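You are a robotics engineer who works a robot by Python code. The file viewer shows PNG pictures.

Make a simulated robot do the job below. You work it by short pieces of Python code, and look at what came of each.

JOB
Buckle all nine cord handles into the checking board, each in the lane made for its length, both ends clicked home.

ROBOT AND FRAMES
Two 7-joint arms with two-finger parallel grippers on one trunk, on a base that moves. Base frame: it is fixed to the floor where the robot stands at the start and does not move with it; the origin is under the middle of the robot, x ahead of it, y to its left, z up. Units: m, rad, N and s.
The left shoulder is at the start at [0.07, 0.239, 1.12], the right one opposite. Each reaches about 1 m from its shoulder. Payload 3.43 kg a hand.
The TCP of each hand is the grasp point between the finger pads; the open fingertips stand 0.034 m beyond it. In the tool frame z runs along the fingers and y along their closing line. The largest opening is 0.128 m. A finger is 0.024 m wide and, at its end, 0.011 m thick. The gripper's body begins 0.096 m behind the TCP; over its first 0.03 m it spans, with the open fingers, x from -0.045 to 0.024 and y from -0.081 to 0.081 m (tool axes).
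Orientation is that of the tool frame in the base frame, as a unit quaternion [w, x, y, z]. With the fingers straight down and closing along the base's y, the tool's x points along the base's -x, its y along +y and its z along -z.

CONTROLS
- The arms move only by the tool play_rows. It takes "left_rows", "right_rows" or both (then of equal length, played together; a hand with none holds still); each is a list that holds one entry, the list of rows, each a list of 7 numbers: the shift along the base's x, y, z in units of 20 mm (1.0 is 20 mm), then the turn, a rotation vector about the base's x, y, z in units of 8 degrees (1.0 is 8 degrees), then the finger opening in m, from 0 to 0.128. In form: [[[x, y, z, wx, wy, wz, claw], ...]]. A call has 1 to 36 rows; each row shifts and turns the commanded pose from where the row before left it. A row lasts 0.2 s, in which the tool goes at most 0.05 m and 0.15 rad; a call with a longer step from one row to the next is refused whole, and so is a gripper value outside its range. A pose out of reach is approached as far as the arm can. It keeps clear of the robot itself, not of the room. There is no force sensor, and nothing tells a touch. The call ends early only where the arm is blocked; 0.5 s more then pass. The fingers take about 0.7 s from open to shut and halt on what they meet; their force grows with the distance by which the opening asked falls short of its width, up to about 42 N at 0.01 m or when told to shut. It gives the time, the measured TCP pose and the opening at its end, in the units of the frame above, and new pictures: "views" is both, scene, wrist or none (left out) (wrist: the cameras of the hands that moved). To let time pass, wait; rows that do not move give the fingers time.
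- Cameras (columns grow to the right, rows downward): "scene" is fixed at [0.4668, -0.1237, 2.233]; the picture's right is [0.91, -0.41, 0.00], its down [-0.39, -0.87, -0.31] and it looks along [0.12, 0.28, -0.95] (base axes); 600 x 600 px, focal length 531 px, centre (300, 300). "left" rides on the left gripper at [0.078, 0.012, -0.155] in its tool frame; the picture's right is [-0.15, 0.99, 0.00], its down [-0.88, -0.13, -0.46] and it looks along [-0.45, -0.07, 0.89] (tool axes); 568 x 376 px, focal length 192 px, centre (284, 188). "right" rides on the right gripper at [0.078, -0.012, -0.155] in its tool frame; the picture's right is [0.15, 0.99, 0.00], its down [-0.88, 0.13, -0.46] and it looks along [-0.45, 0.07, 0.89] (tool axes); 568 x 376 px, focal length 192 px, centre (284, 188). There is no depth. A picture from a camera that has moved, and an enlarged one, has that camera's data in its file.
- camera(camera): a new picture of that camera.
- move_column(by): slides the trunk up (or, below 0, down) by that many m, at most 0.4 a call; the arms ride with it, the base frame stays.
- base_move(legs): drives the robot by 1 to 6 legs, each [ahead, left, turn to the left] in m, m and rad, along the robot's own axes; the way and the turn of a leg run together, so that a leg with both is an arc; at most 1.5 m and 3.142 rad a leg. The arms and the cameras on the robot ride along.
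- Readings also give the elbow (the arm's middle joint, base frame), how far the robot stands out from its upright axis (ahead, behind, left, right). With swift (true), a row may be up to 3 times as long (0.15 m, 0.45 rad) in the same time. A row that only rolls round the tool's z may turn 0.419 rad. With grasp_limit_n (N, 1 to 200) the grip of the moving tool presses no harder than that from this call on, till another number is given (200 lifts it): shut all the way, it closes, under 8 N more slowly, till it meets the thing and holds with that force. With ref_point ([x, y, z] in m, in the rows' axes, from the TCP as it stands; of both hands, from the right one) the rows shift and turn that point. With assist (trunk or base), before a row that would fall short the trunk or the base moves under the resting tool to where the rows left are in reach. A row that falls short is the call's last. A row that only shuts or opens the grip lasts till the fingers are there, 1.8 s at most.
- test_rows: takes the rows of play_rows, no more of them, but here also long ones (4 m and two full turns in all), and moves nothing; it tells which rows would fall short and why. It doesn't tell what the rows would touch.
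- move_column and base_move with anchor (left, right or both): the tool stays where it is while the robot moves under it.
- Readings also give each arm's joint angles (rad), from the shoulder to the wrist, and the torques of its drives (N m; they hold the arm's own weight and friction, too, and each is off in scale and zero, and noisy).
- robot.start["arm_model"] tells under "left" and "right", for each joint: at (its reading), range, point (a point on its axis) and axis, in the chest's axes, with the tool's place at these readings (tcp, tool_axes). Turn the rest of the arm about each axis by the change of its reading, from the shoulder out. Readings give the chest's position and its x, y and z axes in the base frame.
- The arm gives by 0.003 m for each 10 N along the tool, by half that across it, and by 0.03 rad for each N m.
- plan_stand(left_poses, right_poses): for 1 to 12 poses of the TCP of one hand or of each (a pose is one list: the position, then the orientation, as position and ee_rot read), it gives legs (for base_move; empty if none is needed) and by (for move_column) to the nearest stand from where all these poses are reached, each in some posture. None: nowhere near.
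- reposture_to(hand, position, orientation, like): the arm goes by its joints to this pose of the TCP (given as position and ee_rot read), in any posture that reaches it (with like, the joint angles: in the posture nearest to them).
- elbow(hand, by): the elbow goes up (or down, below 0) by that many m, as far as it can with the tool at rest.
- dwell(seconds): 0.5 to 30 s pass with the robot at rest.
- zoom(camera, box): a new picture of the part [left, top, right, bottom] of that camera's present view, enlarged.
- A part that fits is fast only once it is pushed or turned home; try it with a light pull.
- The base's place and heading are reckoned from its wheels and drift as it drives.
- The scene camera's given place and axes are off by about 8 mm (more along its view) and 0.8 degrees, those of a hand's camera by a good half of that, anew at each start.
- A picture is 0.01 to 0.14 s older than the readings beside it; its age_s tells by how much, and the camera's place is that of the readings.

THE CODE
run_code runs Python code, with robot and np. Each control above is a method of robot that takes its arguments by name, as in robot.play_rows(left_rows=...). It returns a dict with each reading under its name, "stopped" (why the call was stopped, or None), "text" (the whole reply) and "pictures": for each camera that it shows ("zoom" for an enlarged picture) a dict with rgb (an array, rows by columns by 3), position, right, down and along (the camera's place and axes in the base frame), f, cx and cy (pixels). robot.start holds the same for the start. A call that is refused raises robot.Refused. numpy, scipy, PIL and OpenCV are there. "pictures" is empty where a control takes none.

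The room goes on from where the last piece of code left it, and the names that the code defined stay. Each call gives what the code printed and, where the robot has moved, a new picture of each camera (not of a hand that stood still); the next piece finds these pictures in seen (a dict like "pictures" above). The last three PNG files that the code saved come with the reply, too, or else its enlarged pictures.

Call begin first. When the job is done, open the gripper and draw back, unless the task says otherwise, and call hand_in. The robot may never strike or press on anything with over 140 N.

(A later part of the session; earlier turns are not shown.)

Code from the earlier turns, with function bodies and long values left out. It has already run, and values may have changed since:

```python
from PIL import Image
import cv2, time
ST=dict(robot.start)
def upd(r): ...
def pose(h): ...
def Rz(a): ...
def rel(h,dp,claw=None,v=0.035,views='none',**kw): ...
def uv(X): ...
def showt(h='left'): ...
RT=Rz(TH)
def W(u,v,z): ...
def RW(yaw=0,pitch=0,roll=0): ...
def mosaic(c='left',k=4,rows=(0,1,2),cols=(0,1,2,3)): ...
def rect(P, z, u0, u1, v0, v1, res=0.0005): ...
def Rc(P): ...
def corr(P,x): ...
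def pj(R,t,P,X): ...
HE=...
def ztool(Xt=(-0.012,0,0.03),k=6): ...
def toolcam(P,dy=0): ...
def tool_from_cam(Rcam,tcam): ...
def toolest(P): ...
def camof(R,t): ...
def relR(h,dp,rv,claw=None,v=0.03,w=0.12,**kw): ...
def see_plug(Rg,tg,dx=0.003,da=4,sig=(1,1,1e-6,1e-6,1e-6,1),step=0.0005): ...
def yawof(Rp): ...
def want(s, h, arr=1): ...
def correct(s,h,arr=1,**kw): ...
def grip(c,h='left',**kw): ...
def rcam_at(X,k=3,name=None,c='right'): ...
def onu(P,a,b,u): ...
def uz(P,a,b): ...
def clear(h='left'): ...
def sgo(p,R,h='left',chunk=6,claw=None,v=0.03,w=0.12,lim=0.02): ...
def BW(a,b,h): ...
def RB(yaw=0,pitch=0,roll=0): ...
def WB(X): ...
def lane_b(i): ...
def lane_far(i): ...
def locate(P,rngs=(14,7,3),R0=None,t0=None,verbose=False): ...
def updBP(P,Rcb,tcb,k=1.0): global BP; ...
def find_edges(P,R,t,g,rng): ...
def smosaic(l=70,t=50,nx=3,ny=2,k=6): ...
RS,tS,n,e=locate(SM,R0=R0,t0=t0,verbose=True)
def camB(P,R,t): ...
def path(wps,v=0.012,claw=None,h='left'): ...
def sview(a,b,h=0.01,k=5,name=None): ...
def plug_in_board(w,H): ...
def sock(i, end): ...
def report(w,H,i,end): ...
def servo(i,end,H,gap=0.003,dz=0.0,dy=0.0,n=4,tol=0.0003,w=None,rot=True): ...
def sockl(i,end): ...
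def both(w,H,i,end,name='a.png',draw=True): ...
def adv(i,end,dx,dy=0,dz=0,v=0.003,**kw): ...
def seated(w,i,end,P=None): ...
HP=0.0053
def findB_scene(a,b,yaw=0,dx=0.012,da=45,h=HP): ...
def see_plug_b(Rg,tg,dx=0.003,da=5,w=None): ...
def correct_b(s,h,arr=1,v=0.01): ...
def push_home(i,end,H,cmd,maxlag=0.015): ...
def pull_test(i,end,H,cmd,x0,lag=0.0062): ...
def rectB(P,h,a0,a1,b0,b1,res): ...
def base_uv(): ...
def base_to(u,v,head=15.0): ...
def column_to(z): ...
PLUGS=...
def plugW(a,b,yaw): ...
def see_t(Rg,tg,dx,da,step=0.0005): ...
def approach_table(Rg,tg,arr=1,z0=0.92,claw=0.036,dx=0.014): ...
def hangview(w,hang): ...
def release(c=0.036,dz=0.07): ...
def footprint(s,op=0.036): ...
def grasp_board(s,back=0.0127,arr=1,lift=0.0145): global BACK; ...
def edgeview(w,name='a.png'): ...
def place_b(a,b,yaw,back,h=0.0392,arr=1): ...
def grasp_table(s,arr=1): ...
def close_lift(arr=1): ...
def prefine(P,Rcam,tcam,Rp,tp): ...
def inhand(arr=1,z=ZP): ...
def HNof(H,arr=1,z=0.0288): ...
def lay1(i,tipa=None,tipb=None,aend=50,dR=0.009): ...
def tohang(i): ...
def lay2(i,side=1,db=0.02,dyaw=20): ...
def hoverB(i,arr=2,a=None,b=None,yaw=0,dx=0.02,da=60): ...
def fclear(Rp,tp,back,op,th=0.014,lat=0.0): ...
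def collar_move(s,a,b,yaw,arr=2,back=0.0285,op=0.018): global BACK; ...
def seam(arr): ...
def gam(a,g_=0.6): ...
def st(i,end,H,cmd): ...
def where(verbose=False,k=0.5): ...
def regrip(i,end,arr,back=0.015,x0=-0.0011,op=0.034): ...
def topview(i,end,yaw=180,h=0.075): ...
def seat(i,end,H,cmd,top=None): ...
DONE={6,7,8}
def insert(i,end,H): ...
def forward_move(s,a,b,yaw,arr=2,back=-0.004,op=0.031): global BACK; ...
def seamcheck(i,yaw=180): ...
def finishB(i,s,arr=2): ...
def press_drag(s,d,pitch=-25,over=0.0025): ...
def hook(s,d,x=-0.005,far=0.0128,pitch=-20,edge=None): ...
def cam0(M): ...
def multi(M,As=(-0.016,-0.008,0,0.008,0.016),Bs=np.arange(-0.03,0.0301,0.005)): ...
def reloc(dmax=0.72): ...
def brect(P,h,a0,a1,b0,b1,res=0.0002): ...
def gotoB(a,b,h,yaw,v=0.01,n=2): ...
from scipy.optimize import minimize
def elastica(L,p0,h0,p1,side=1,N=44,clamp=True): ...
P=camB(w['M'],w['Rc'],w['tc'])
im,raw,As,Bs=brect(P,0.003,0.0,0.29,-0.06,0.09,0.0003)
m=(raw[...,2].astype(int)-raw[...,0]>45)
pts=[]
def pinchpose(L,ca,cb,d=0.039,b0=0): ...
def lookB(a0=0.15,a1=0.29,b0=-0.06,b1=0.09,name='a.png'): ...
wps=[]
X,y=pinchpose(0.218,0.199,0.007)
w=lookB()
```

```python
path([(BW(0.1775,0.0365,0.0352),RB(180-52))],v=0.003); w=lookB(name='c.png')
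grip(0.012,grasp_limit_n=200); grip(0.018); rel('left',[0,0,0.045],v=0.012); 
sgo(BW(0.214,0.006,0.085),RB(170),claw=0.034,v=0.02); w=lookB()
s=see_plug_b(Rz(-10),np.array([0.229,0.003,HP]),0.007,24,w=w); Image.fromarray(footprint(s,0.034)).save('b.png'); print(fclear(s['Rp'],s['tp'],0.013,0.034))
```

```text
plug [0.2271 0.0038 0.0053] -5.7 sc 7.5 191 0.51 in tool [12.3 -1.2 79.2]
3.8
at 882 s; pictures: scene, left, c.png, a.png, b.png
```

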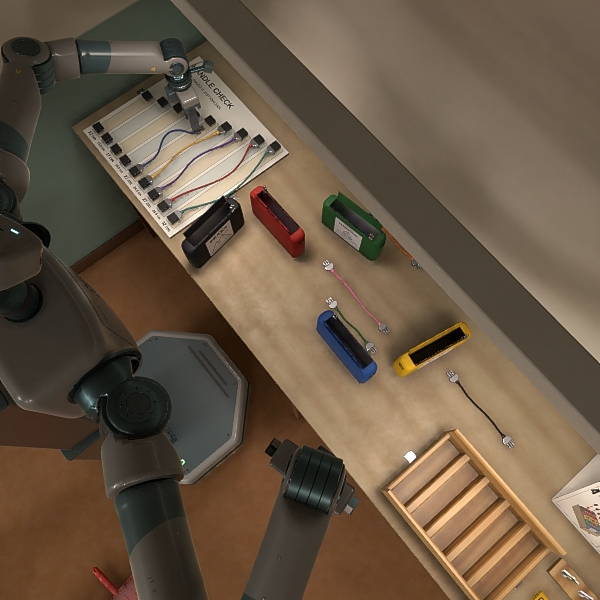

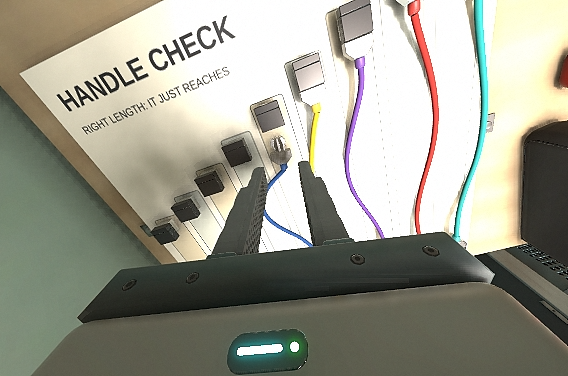

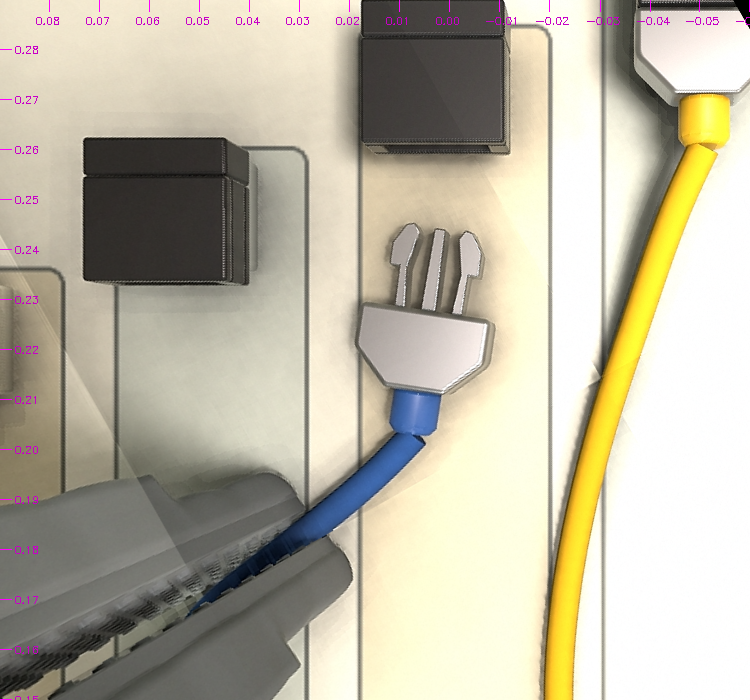

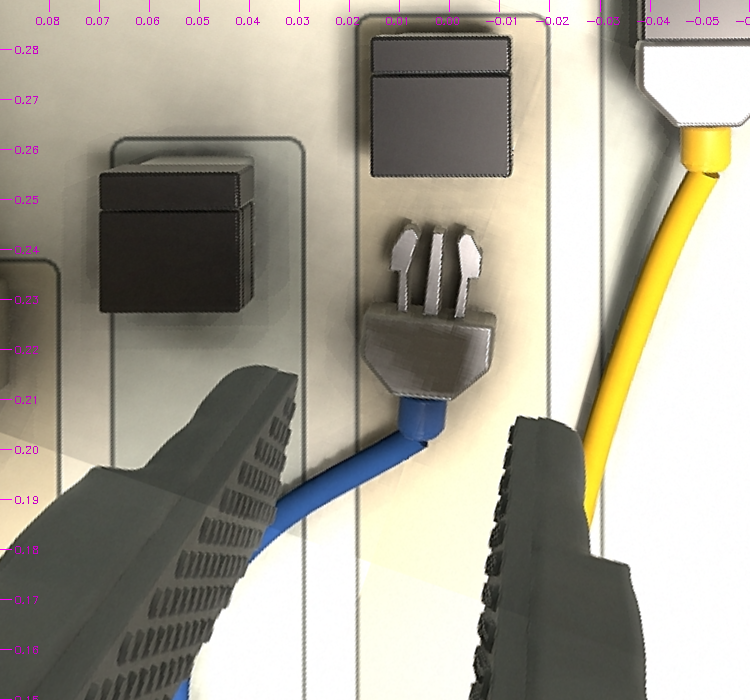

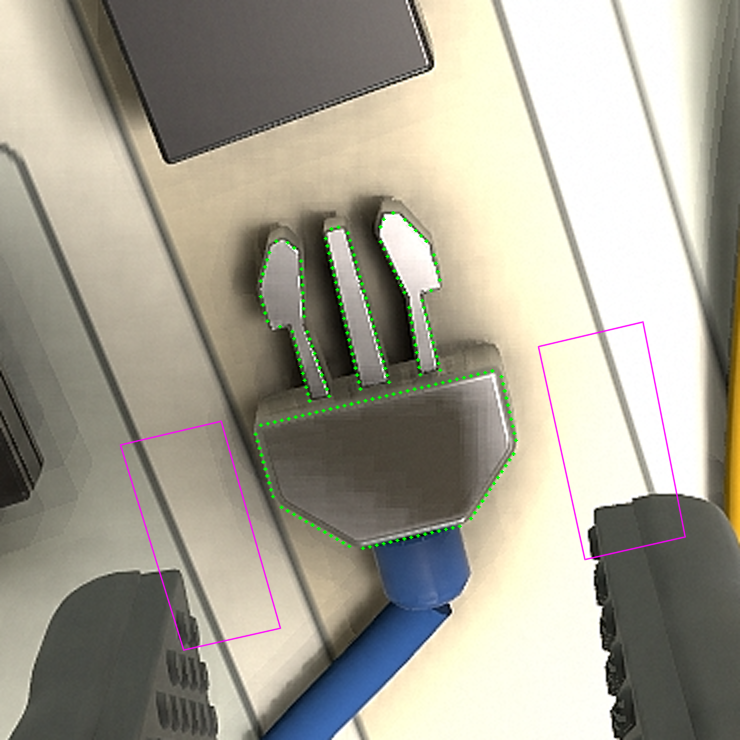

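```python
ok=finishB(4,s)
if ok: seamcheck(4)
```

```text
plug [0.2272 0.0037 0.0053] -4.9 sc 6.6 173 0.56 in tool [13.6  0.1 59.3]
plug [0.2275 0.0037 0.0053] -4.6 sc 6.9 168 0.4 in tool [13.1 -0.5 43.2]
plug [0.2275 0.0037 0.0053] -4.5 sc 6.4 154 0.4 in tool [12.8  0.5 32.5]
plug [0.2275 0.0038 0.0053] -4.7 sc 6.3 159 0.4 in tool [13.4  0.7 29.2]
opening 0.0247 plug z in tool 29.09
inhand [13.61  0.12 28.6 ] yaw -0.93 (edge fit y 0.12 yaw -0.43 ) sc 5.8
inhand [13.41  0.15 28.6 ] yaw -0.77 (edge fit y 0.2 yaw -1.47 ) sc 5.7
inhand [13.42  0.14 28.6 ] yaw -0.84 (edge fit y 0.22 yaw -1.34 ) sc 5.8
face [-30.4    3.67  -2.05] tip [-13.47   2.13  -2.05] rot [-0.13  0.01 -5.21] n 227 0.17
face [-23.46   0.87   1.26] tip [-6.46  0.76  1.18] rot [-0.14  0.28 -0.37] n 222 0.14
face [-23.46   0.87   1.26] tip [-6.46  0.76  1.18] rot [-0.14  0.28 -0.37] n 222 0.14
face [-19.61  -1.45  -0.84] tip [-2.61 -1.44 -0.85] rot [0.2  0.03 0.04] n 217 0.2
face [-19.35  -0.24   0.02] tip [-2.35 -0.21  0.03] rot [ 0.21 -0.04  0.1 ] n 220 0.15
face [-19.35  -0.24   0.02] tip [-2.35 -0.21  0.03] rot [ 0.21 -0.04  0.1 ] n 220 0.15
face [-14.14   0.99  -0.1 ] tip [ 2.86  1.02 -0.1 ] rot [0.23 0.   0.09] n 219 0.21
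cmd 6.0 [-1.0, -3.52] face [-0.49  0.11  0.12] tip [16.51  0.15 -0.11] rot [0.23 0.78 0.16] n 201 0.26
cmd 9.0 [-1.32, -4.42] face [-0.47  0.1   0.1 ] tip [16.53  0.15 -0.21] rot [0.26 1.03 0.16] n 191 0.27
HOME
True
4 1 camera offset [  1.4   1.4 208.6]
4 0 camera offset [  0.8   0.3 211.6]
at 899 s; pictures: scene, left, a.png, c.png
```

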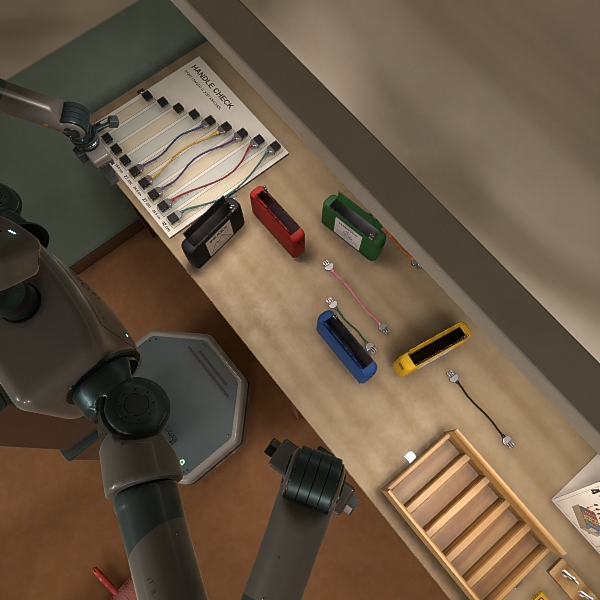

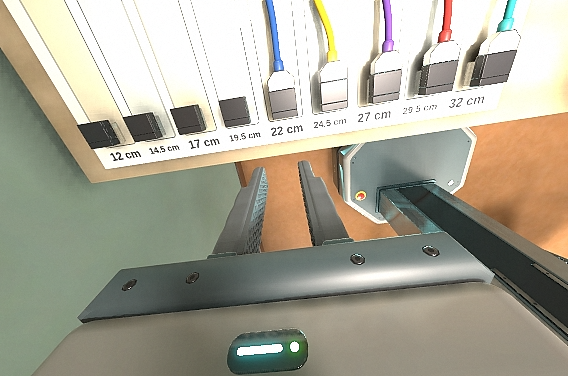

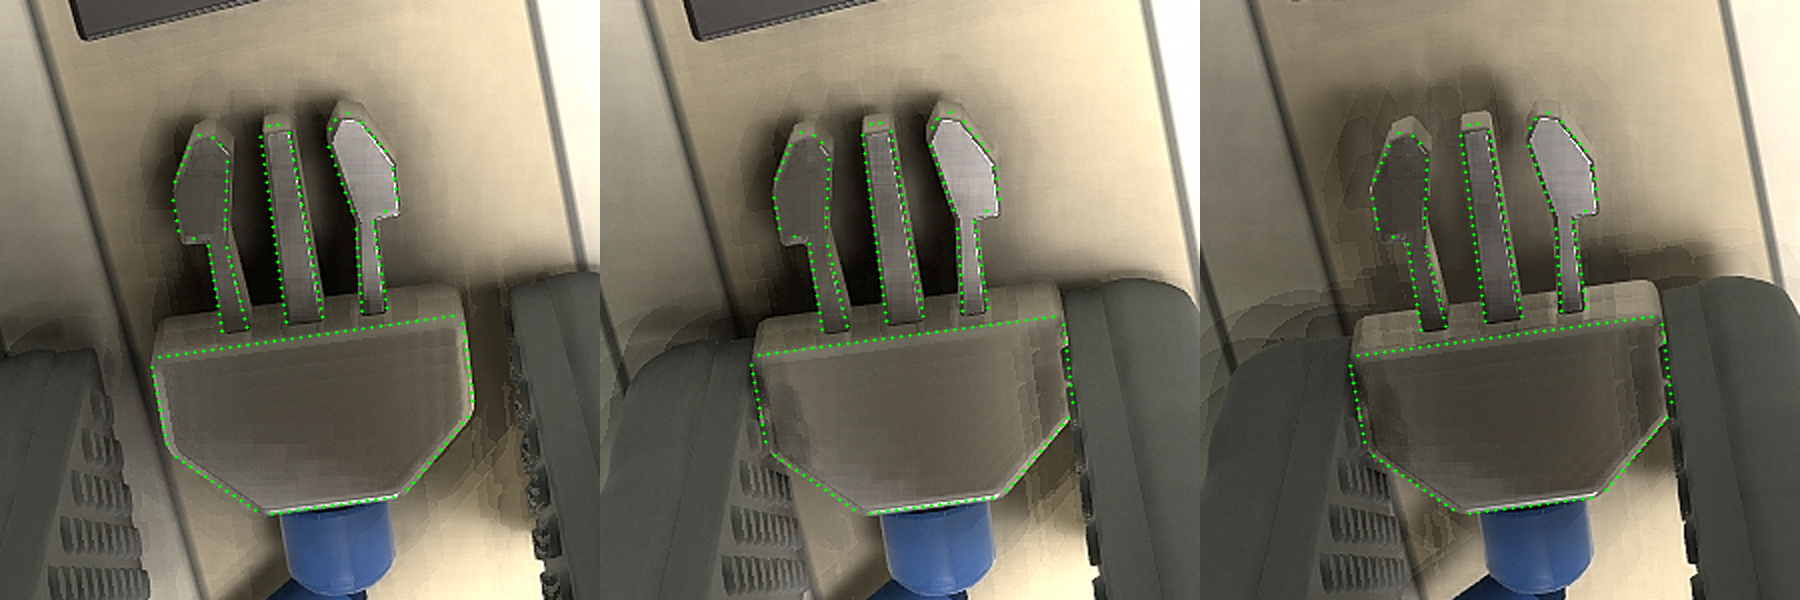

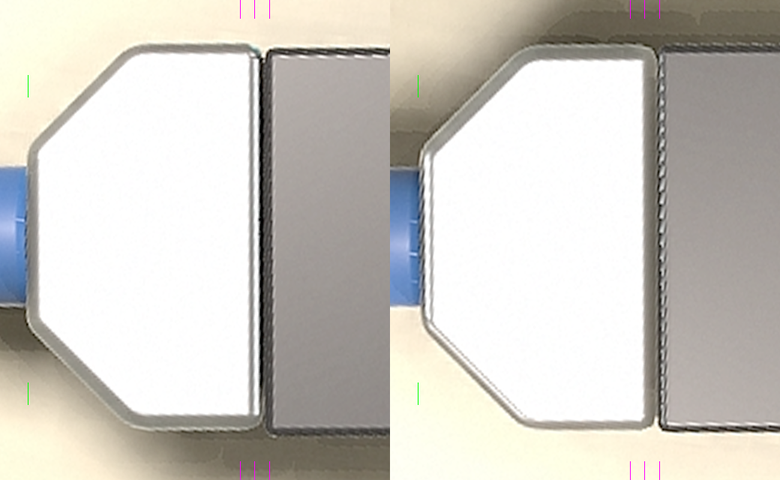

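```python
print(DONE)
ok=sgo(BW(0.0,0.0,0.2),RB(180),v=0.025) and sgo(W(0.78,0.60,1.13),RW(150),v=0.025,claw=0.036); showt(); print(clear('left'))
base_to(0.18,-0.12); showt()
Rg,tg=plugW(*PLUGS['pink']); print(uv(tg), ST['chest position'])
```

```text
{4, 5, 6, 7, 8}
left uvz [0.7806 0.598  1.1303] rv [  0.11  -0.33 149.94] open 0.0357 q [ 1.428  0.993 -1.288  1.747 -1.625  1.745  0.215] elb [0.5102 0.7952 1.312 ]
(0.19762588030172334, 0.15475463711900422)
base (array([ 0.1804, -0.1222]), 0.255) None
left uvz [0.7822 0.2519 1.1299] rv [ -0.17  -0.13 149.6 ] open 0.0357 q [ 1.424  0.995 -1.286  1.749 -1.623  1.74   0.215] elb [0.5118 0.4529 1.3114]
[ 0.8263 -0.1359  0.8052] [0.2101, -0.0749, 1.3393]
at 907 s; pictures: scene, right, left
```

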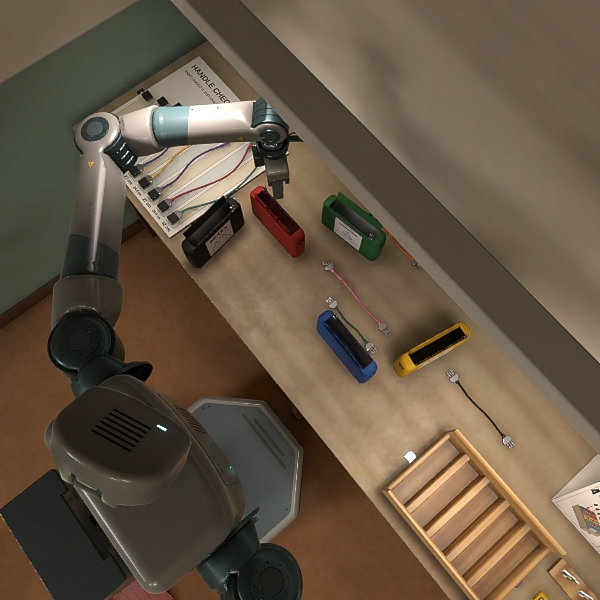

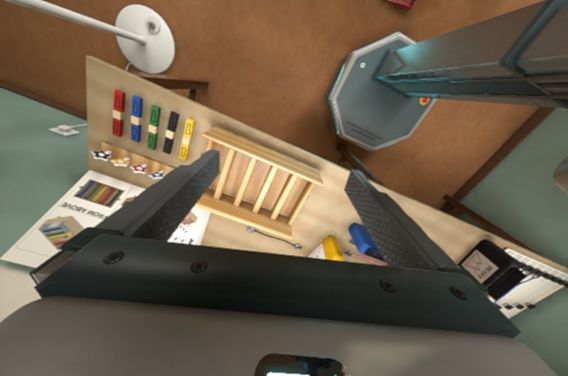

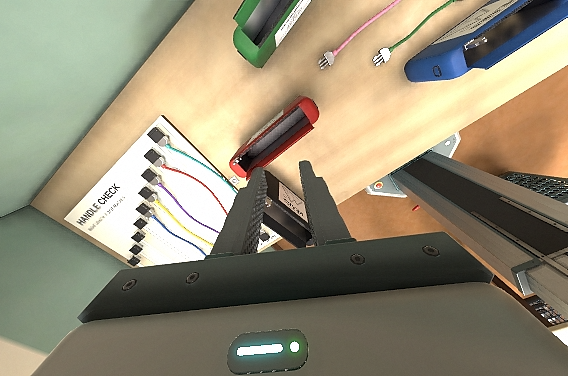

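```python
ok=sgo(W(0.826,-0.12,1.10),RW(90),v=0.025) and sgo(W(0.826,-0.10,1.02),RW(90),v=0.02); showt()
M=mosaic(); C=corr(M,HE); im,_,_=rect(C,0.8053,0.66,0.98,-0.34,0.06,0.0005); Image.fromarray(im).save('a.png')
```

```text
left uvz [ 0.8249 -0.0987  1.0196] rv [-0.14 -0.11 89.79] open 0.0357 q [ 1.349  0.29  -1.443  1.482 -1.792  1.609 -0.394] elb [0.6652 0.2021 1.2521]
at 915 s; pictures: scene, left, a.png
```

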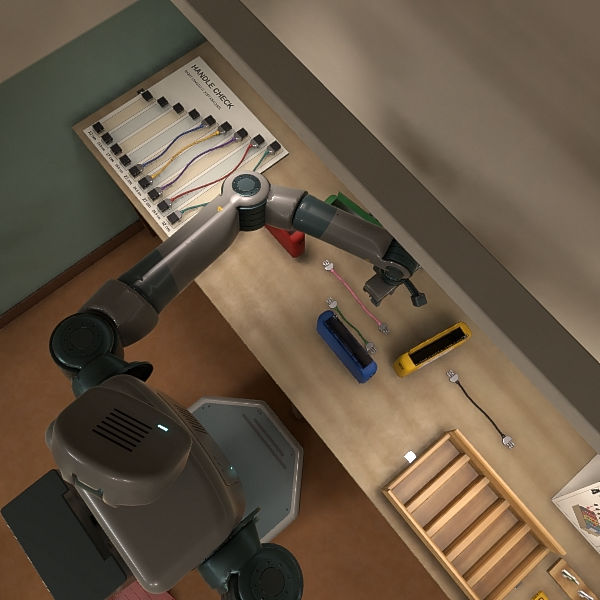

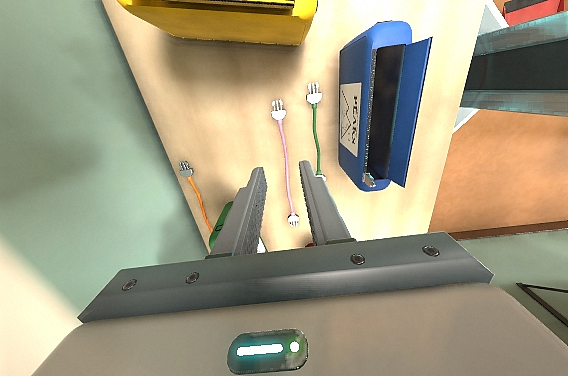

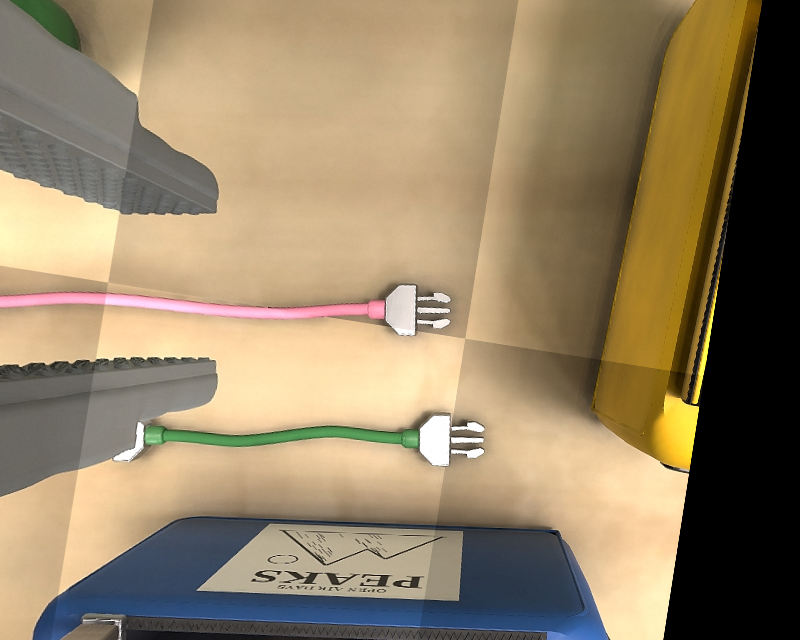

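```python
Rg=RT@Rz(-90); tg=W(0.825,-0.148,0.8053)
s=approach_table(Rg,tg,arr=2,z0=0.92,dx=0.006); Image.fromarray(s['im']).save('b.png')
if s['sc']>4.5:
    H=grasp_table(s,arr=2); showt()
```

```text
plug [ 0.8266 -0.1466  0.8053] -91.2 sc 7.8 in tool [ 12.2  -1.  115.6] z 0.9209
plug [ 0.8264 -0.1473  0.8053] -91.1 sc 7.3 in tool [12.9  0.6 68.8] z 0.874
plug [ 0.8261 -0.1472  0.8053] -90.8 sc 7.0 in tool [13.5 -0.6 43.5] z 0.8489
plug [ 0.8262 -0.1468  0.8053] -90.7 sc 6.7 in tool [12.9 -0.5 31.5] z 0.8368
torque change -1.85 z 0.8328
inhand [13.13  0.8  28.6 ] yaw -0.34 (edge fit y 0.87 yaw -0.14 ) sc 7.6
opening 0.0243
inhand [13.06  0.16 28.6 ] yaw -0.06 (edge fit y 0.26 yaw 0.14 ) sc 7.4
inhand [13.07  0.13 28.6 ] yaw -0.07 (edge fit y 0.28 yaw 0.23 ) sc 7.2
left uvz [ 0.8287 -0.1336  0.8513] rv [ 0.14  0.11 89.38] open 0.0243 q [ 1.154  0.152 -1.557  1.196 -1.943  1.377 -0.497] elb [0.6418 0.1439 1.1666]
at 923 s; pictures: scene, left, b.png, a.png
```

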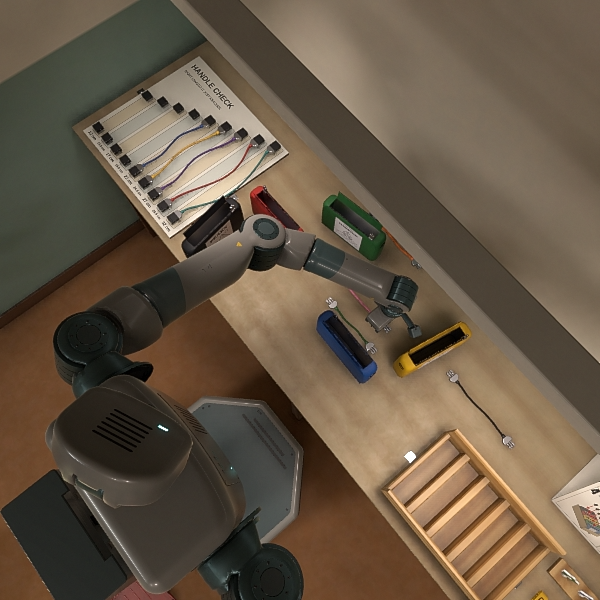

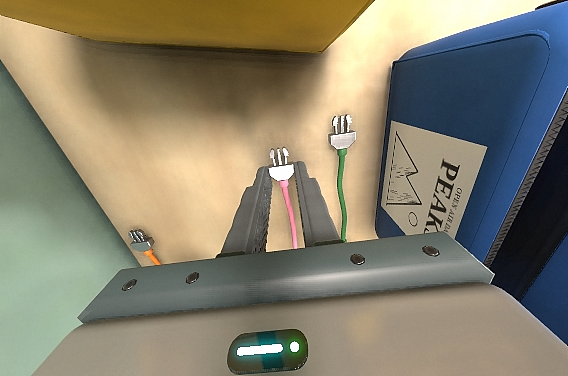

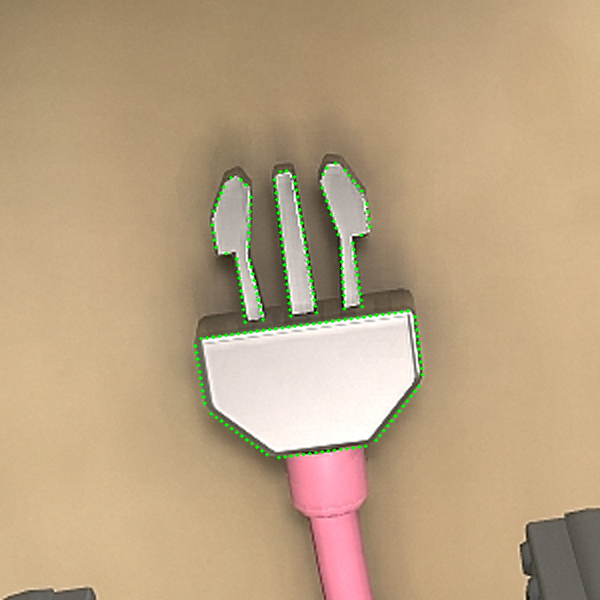

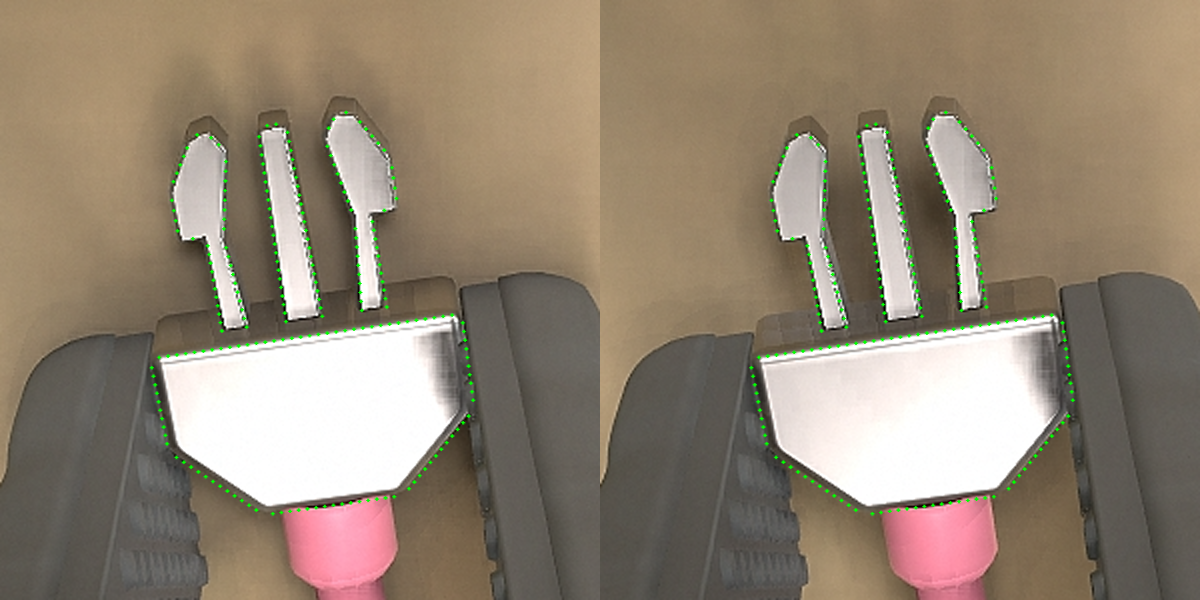

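```python
path([(W(0.828,-0.125,0.90),RW(90)),(W(0.828,-0.09,0.98),RW(90)),(W(0.828,-0.03,1.04),RW(90)),(W(0.828,0.03,1.08),RW(90))],v=0.012)
ok=sgo(W(0.83,0.04,1.16),RW(90),v=0.012); upd(robot.dwell(seconds=1.5)); showt()
z=sview(0.25,-0.66,0.2,k=4,name='b.png')
```

```text
left uvz [0.8289 0.0388 1.1589] rv [ 0.    0.   90.37] open 0.0243 q [ 1.531  0.559 -1.353  1.613 -1.599  1.768 -0.511] elb [0.6356 0.3114 1.3334]
at 933 s; pictures: scene, left, b.png
```

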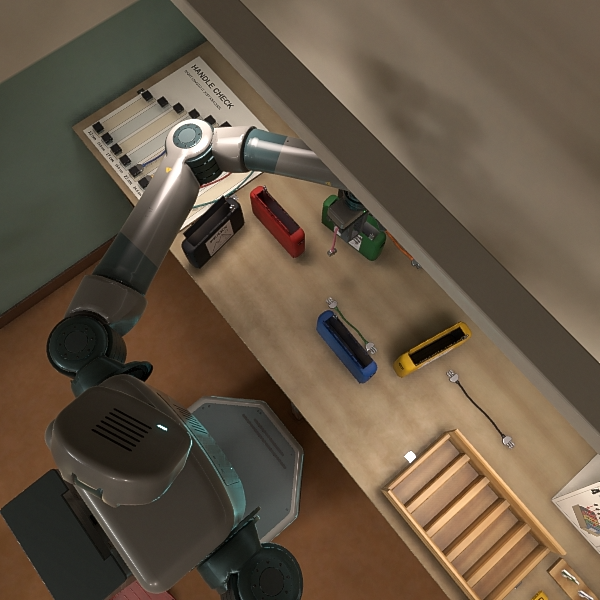

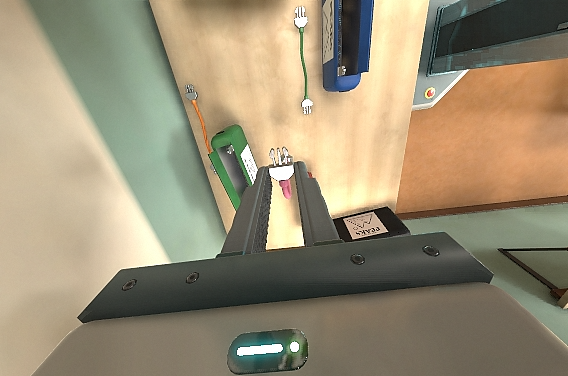

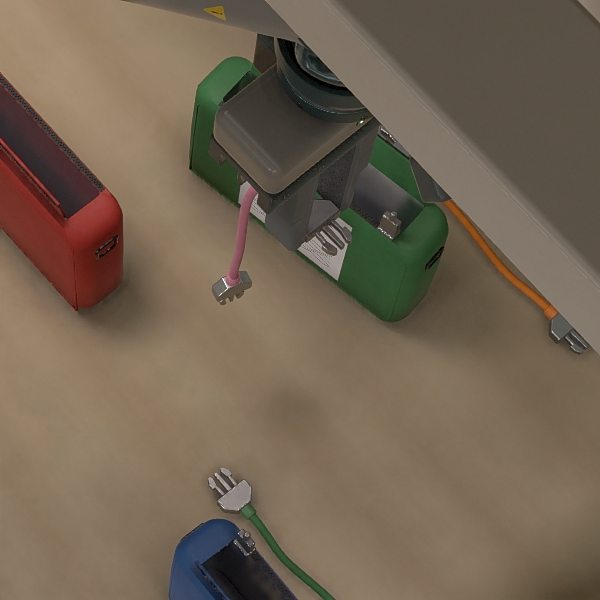

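```python
P=ztool((-0.02,0,0.04),4); z2=sview(0.25,-0.62,0.3,k=6)
Image.fromarray(np.hstack([np.vstack([P['rgb'],np.zeros((224,568,3),np.uint8)]),gam(z2['rgb'],0.7)])).save('a.png')
```

```text
at 933 s; pictures: a.png
```

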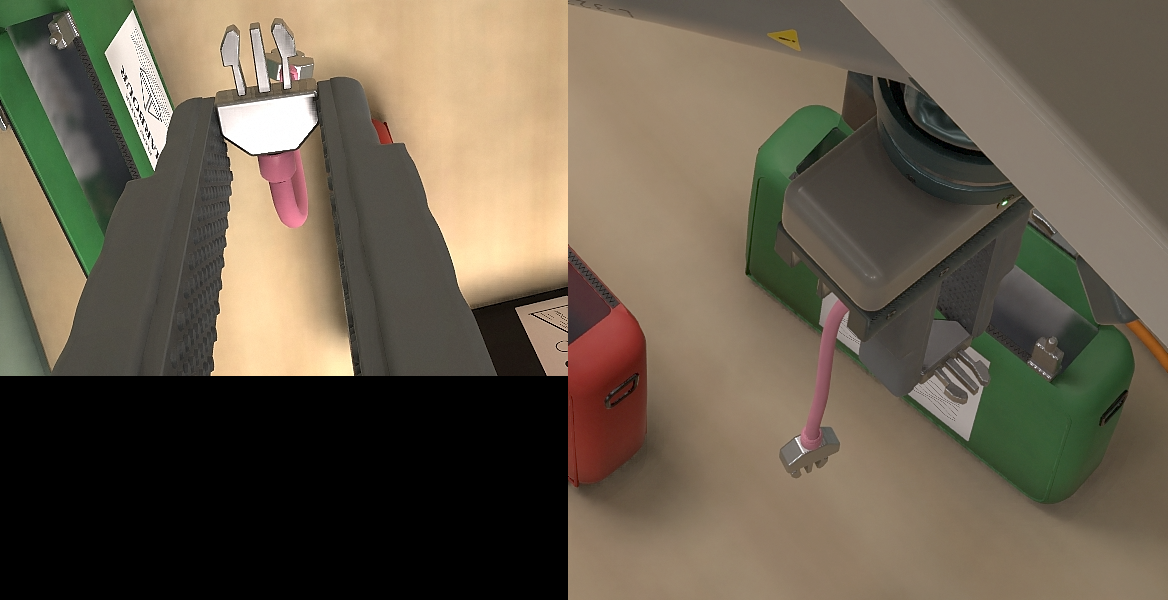

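```python
ok=sgo(W(0.83,0.12,1.25),RW(135),v=0.02); showt(); print(clear('left'))
if ok:
    base_to(0.18,0.12); showt()
    ok=sgo(W(0.80,0.70,1.25),RW(135),v=0.025) and sgo(W(0.74,0.78,1.14),RW(135),v=0.02); showt(); print(clear('left'))
    w=reloc(); print(w['t'],WB(pose('left')[0]))
```

```text
left uvz [0.8302 0.1206 1.2496] rv [ -0.18  -0.27 134.98] open 0.0243 q [ 1.737  0.688 -1.436  1.566 -1.447  1.808  0.12 ] elb [0.6001 0.3571 1.4018]
(0.09806101259941358, 0.5929405404641561)
base (array([0.18  , 0.1163]), 0.257) None
left uvz [0.8278 0.3665 1.2497] rv [ -0.18  -0.27 134.87] open 0.0243 q [ 1.737  0.688 -1.436  1.569 -1.445  1.806  0.124] elb [0.5947 0.6056 1.4016]
left uvz [0.7403 0.782  1.1401] rv [ -0.16  -0.13 135.45] open 0.0243 q [ 1.635  1.297 -1.553  1.335 -1.573  1.649 -0.733] elb [0.3982 0.7639 1.3519]
(0.18394421534586414, 0.18612625220318363)
multi n 428 0.13 shift [-2.9  8.2  0. ] best other [199]
BP [ 0.59    0.6986 -0.0212  0.8119]
[0.1475 0.0862 0.3286] [0.1485 0.0866 0.3282]
at 950 s; pictures: scene, right, left, 4776_zoom.png, 4777_zoom.png, 4778_zoom.png
```

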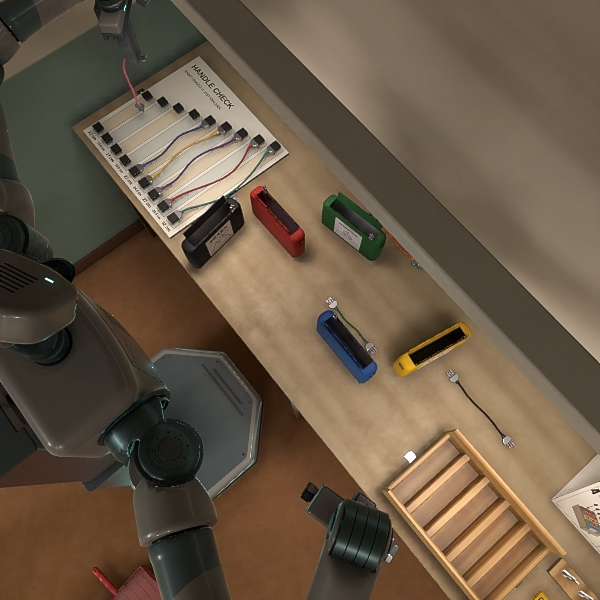

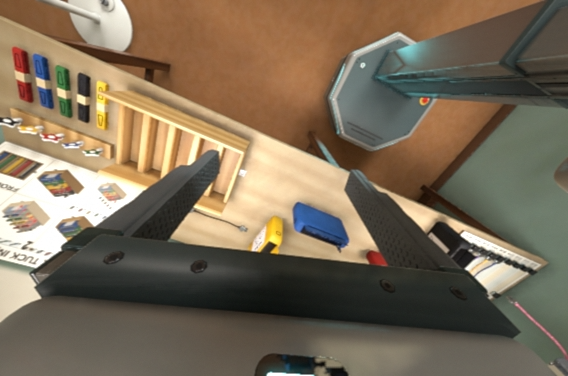

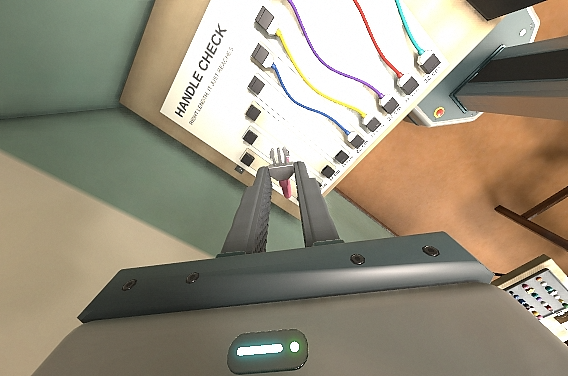

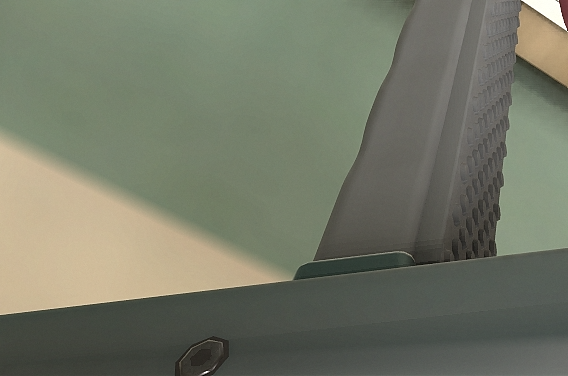

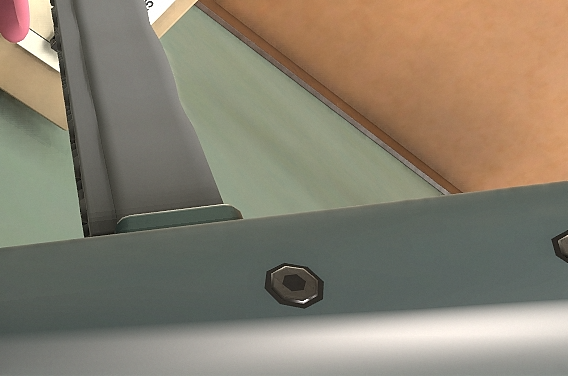

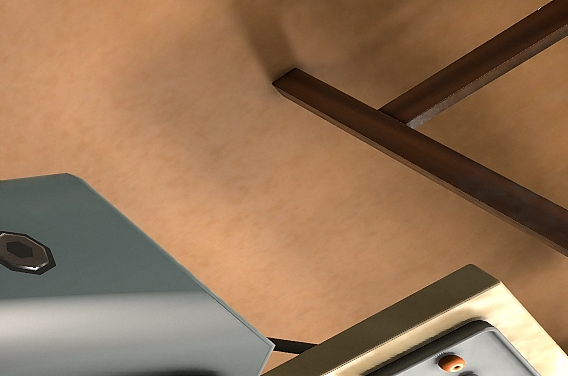

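```python
hang=lane_far(3)+0.025
ok=sgo(BW(0.056,0.175,hang+0.035),RB(135),v=0.012); upd(robot.dwell(seconds=1.5)); showt(); print(clear('left'))
w=where(True); X=w['t']+w['R']@[-0.043,0,hang-0.04]; P=camB(ztool([-0.043,0,hang-0.04]),w['Rc'],w['tc']); z=sview(*X,k=6); print(X)
Image.fromarray(np.hstack([np.vstack([P['rgb'],np.zeros((224,568,3),np.uint8)]),gam(z['rgb'],0.7)])).save('a.png')
```

```text
left uvz [0.6498 0.8703 1.1036] rv [  0.04   0.29 133.31] open 0.0243 q [ 1.557  1.491 -1.553  1.323 -1.571  1.574 -0.974] elb [0.3209 0.7833 1.3406]
(0.2219198139414108, 0.16665748530005958)
locate n 323 med 0.09 out 0.01 d [-0.2  0.9 -0. ] [-0.09  0.05 -0.02]
[0.0244 0.2041 0.0752]
at 955 s; pictures: scene, left, a.png
```

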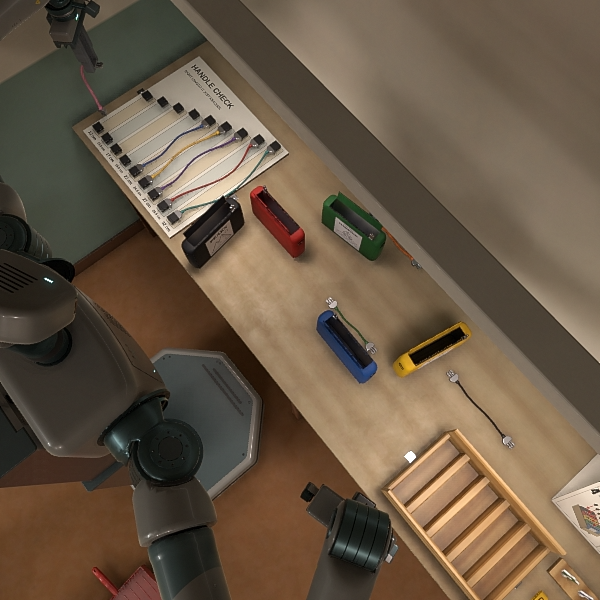

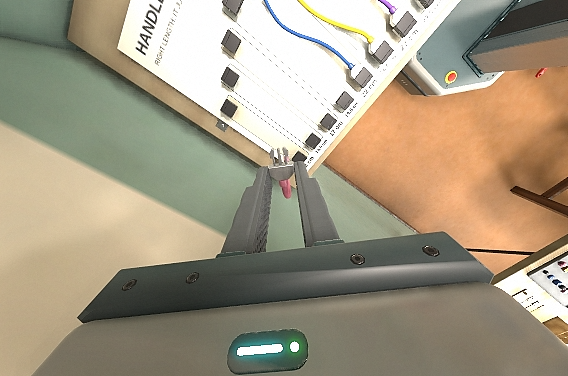

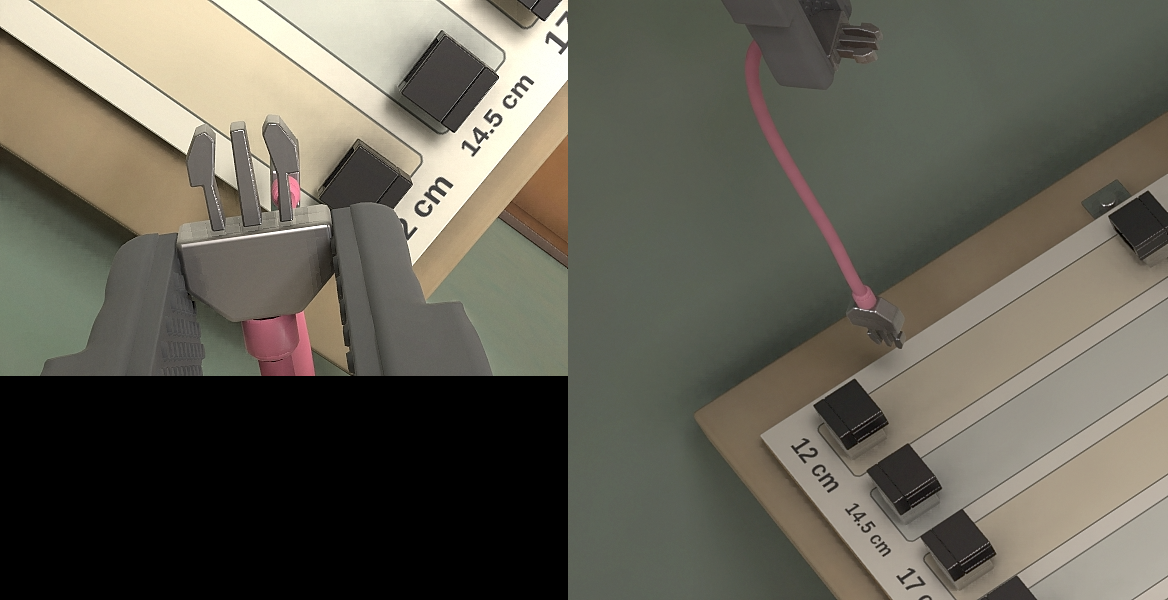

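```python
ims=[]
def crop(z,X,h=60,k=4):
    q=pj(RS,tS,z,np.array([X]))[0][0]; return cv2.resize(cv2.getRectSubPix(gam(z['rgb'],0.6),(2*h,2*h),(float(q[0]),float(q[1]))),None,fx=k,fy=k,interpolation=cv2.INTER_CUBIC)
for k in range(4):
    z=sview(*X,k=6); ims.append(crop(z,X,55)); upd(robot.dwell(seconds=1.0))
Image.fromarray(np.hstack(ims)).save('a.png')
print(pj(RS,tS,z,np.array([X,X+[0.01,0,0],X+[0,0.01,0],X+[0,0,0.01]]))[0])
```

```text
[[300.1771 299.9295]
 [316.9844 289.2347]
 [289.2665 286.8252]
 [293.0241 287.1118]]
at 959 s; pictures: scene, a.png
```

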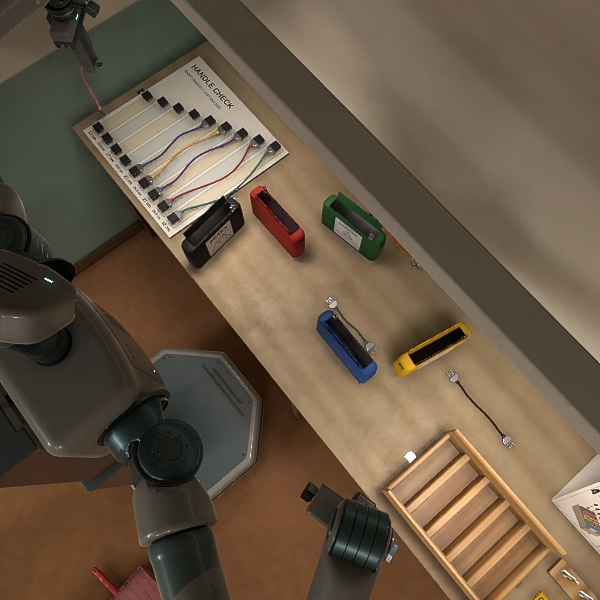

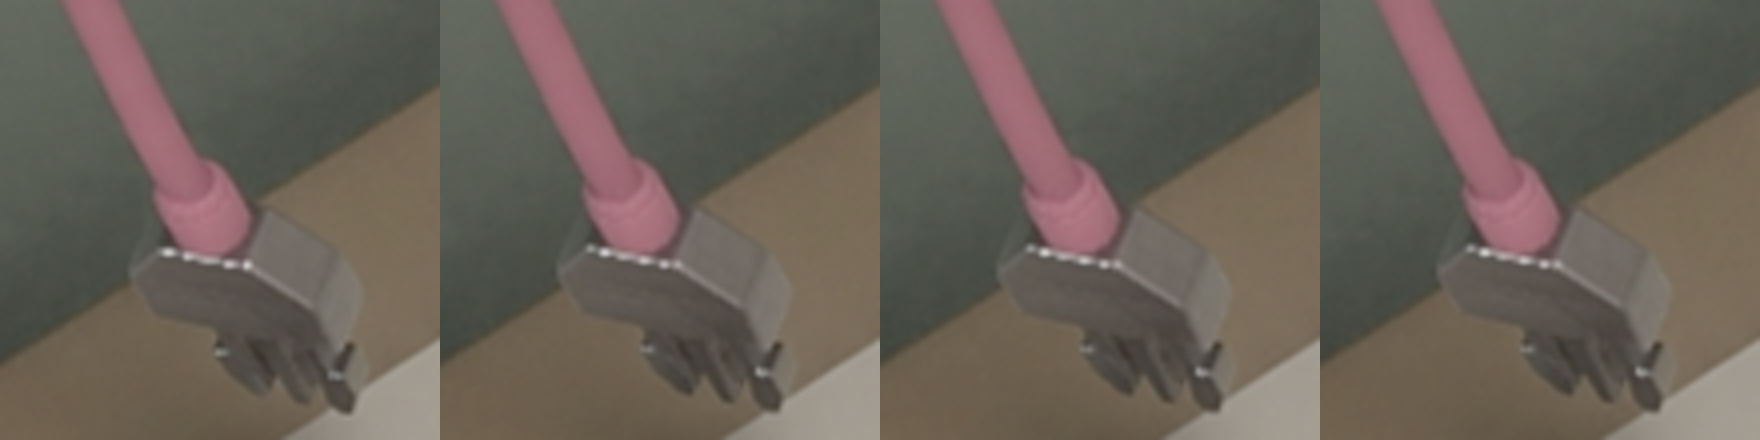

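```python
def lay_to(tip,head,hang,yaw,aend=50,dR=0.009,off=0.043):
    d=np.array([np.cos(np.radians(head)),np.sin(np.radians(head))]); tip=np.array(tip)
    p=tip-off*d; path([(BW(*p,hang+0.012),RB(yaw))],v=0.008); upd(robot.dwell(seconds=0.6))
    R0=np.hypot(hang,off); wps=[(BW(*p,hang-0.001),RB(yaw))]; a0=np.degrees(np.arctan2(off,hang))
    for k,an in enumerate(np.radians(np.linspace(a0+6,aend,6))):
        Rr=R0-dR*min(1,(k+1)/3); wps.append((BW(*(tip-Rr*np.sin(an)*d),Rr*np.cos(an)),RB(yaw)))
    path(wps,v=0.01)
lay_to((0.0244,0.205),135,hang,135); z1=sview(0.09,0.13,0.02,k=5)['rgb']; print(WB(pose('left')[0]))
path([(BW(0.185,0.058,0.11),RB(150)),(BW(0.192,0.05,0.08),RB(172)),(BW(0.193,0.05,0.058),RB(180))],v=0.01); z2=sview(0.09,0.13,0.02,k=5)['rgb']
Image.fromarray(gam(np.hstack([z1,z2]),0.7)).save('b.png'); w=where(True); print(w['t']); HN=HNof(H,arr=2); print(HN['t']); showt()
```

```text
[0.1626 0.0686 0.1628]
locate n 211 med 0.14 out 0.05 d [-0.1  0.4  0.2] [-0.02 -0.05  0.06]
[0.1912 0.0499 0.0588]
inhand [13.4   0.11 28.6 ] yaw -0.54 (edge fit y 0.26 yaw -0.14 ) sc 6.5
[0.0132 0.0001 0.0288]
left uvz [0.783  0.743  0.8714] rv [  0.18  -0.02 178.67] open 0.0243 q [ 1.241  1.051 -1.724  1.061 -1.497  1.108 -0.012] elb [0.481  0.7162 1.2568]
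at 970 s; pictures: scene, left, b.png
```

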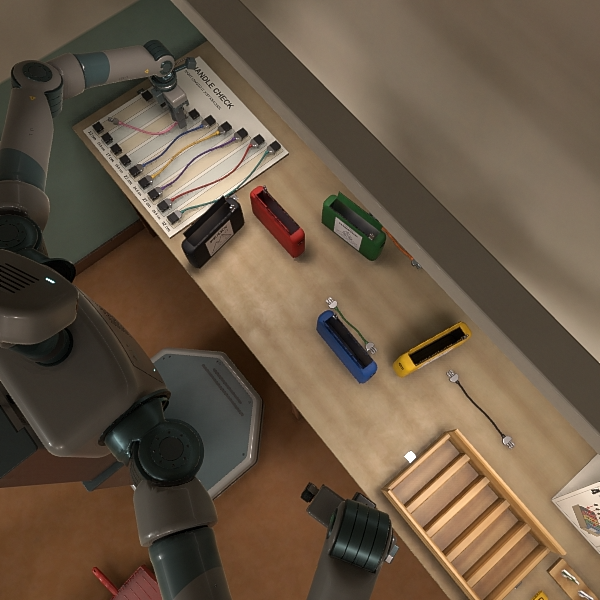

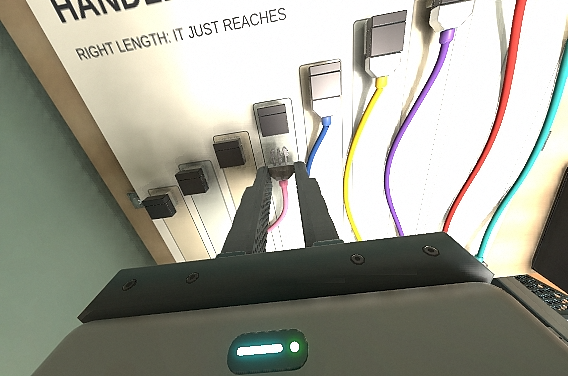

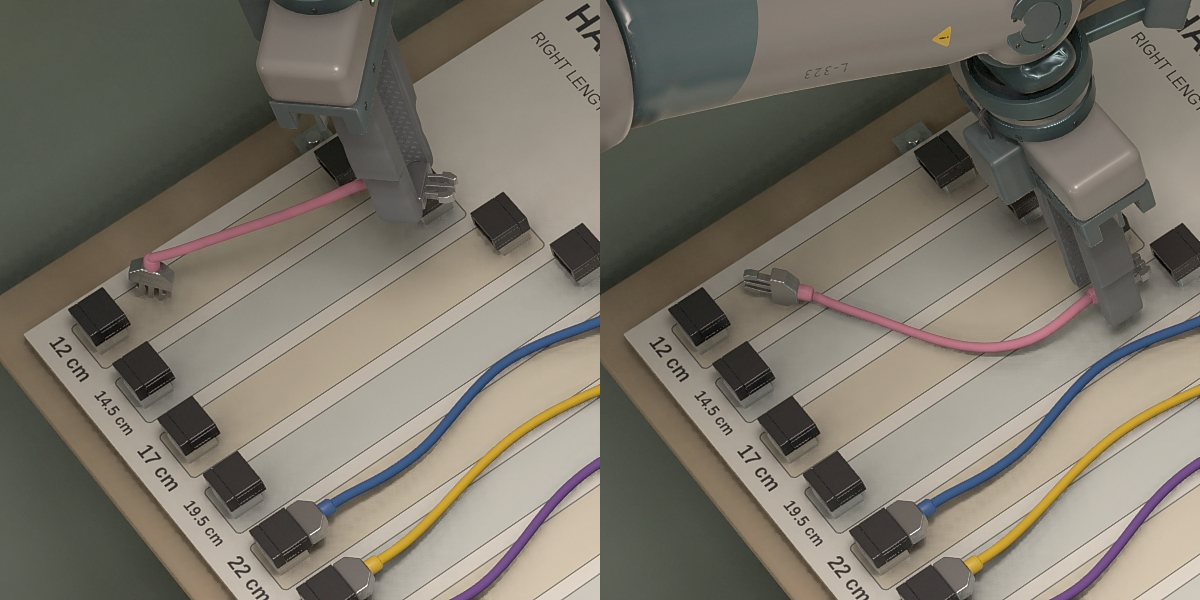

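```python
ok=insert(3,1,HN); print(ok)
if ok: release(0.034,0.06)
z=sview(0.05,0.17,0.01,k=6); Image.fromarray(np.hstack([gam(z['rgb'],0.7),crop(z,np.array([0.045,0.18,0.005]),75)])).save('b.png')
```

```text
face [-28.18  -0.22  11.65] tip [-11.18  -0.44  11.59] rot [ 0.04  0.21 -0.76] n 218 0.14
face [-24.54   0.12   0.19] tip [-7.54  0.05  0.19] rot [-0.32 -0.02 -0.26] n 211 0.13
face [-24.54   0.12   0.19] tip [-7.54  0.05  0.19] rot [-0.32 -0.02 -0.26] n 211 0.13
face [-19.99   0.11  -0.54] tip [-2.99  0.02 -0.52] rot [-0.32 -0.06 -0.29] n 202 0.13
face [-19.04   0.69   0.26] tip [-2.04  0.61  0.29] rot [-0.29 -0.1  -0.28] n 211 0.16
face [-18.69  -0.18   0.28] tip [-1.69 -0.27  0.31] rot [-0.3  -0.08 -0.31] n 210 0.15
face [-19.81  -0.41   0.07] tip [-2.81 -0.51  0.1 ] rot [-0.28 -0.07 -0.31] n 204 0.12
face [-19.71   0.07   0.01] tip [-2.71 -0.    0.05] rot [-0.29 -0.13 -0.25] n 208 0.12
face [-19.71   0.07   0.01] tip [-2.71 -0.    0.05] rot [-0.29 -0.13 -0.25] n 208 0.12
face [-14.28   0.27  -0.38] tip [ 2.72  0.19 -0.37] rot [-0.31 -0.03 -0.26] n 195 0.19
cmd 6.0 [0.08, -3.92] face [-0.33  0.52  0.43] tip [16.67  0.56  0.22] rot [-0.06  0.72  0.14] n 193 0.29
cmd 9.0 [0.22, -4.84] face [-0.27  0.53  0.46] tip [16.72  0.57  0.17] rot [-0.05  0.99  0.14] n 197 0.3
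HOME
True
at 980 s; pictures: scene, left, b.png
```

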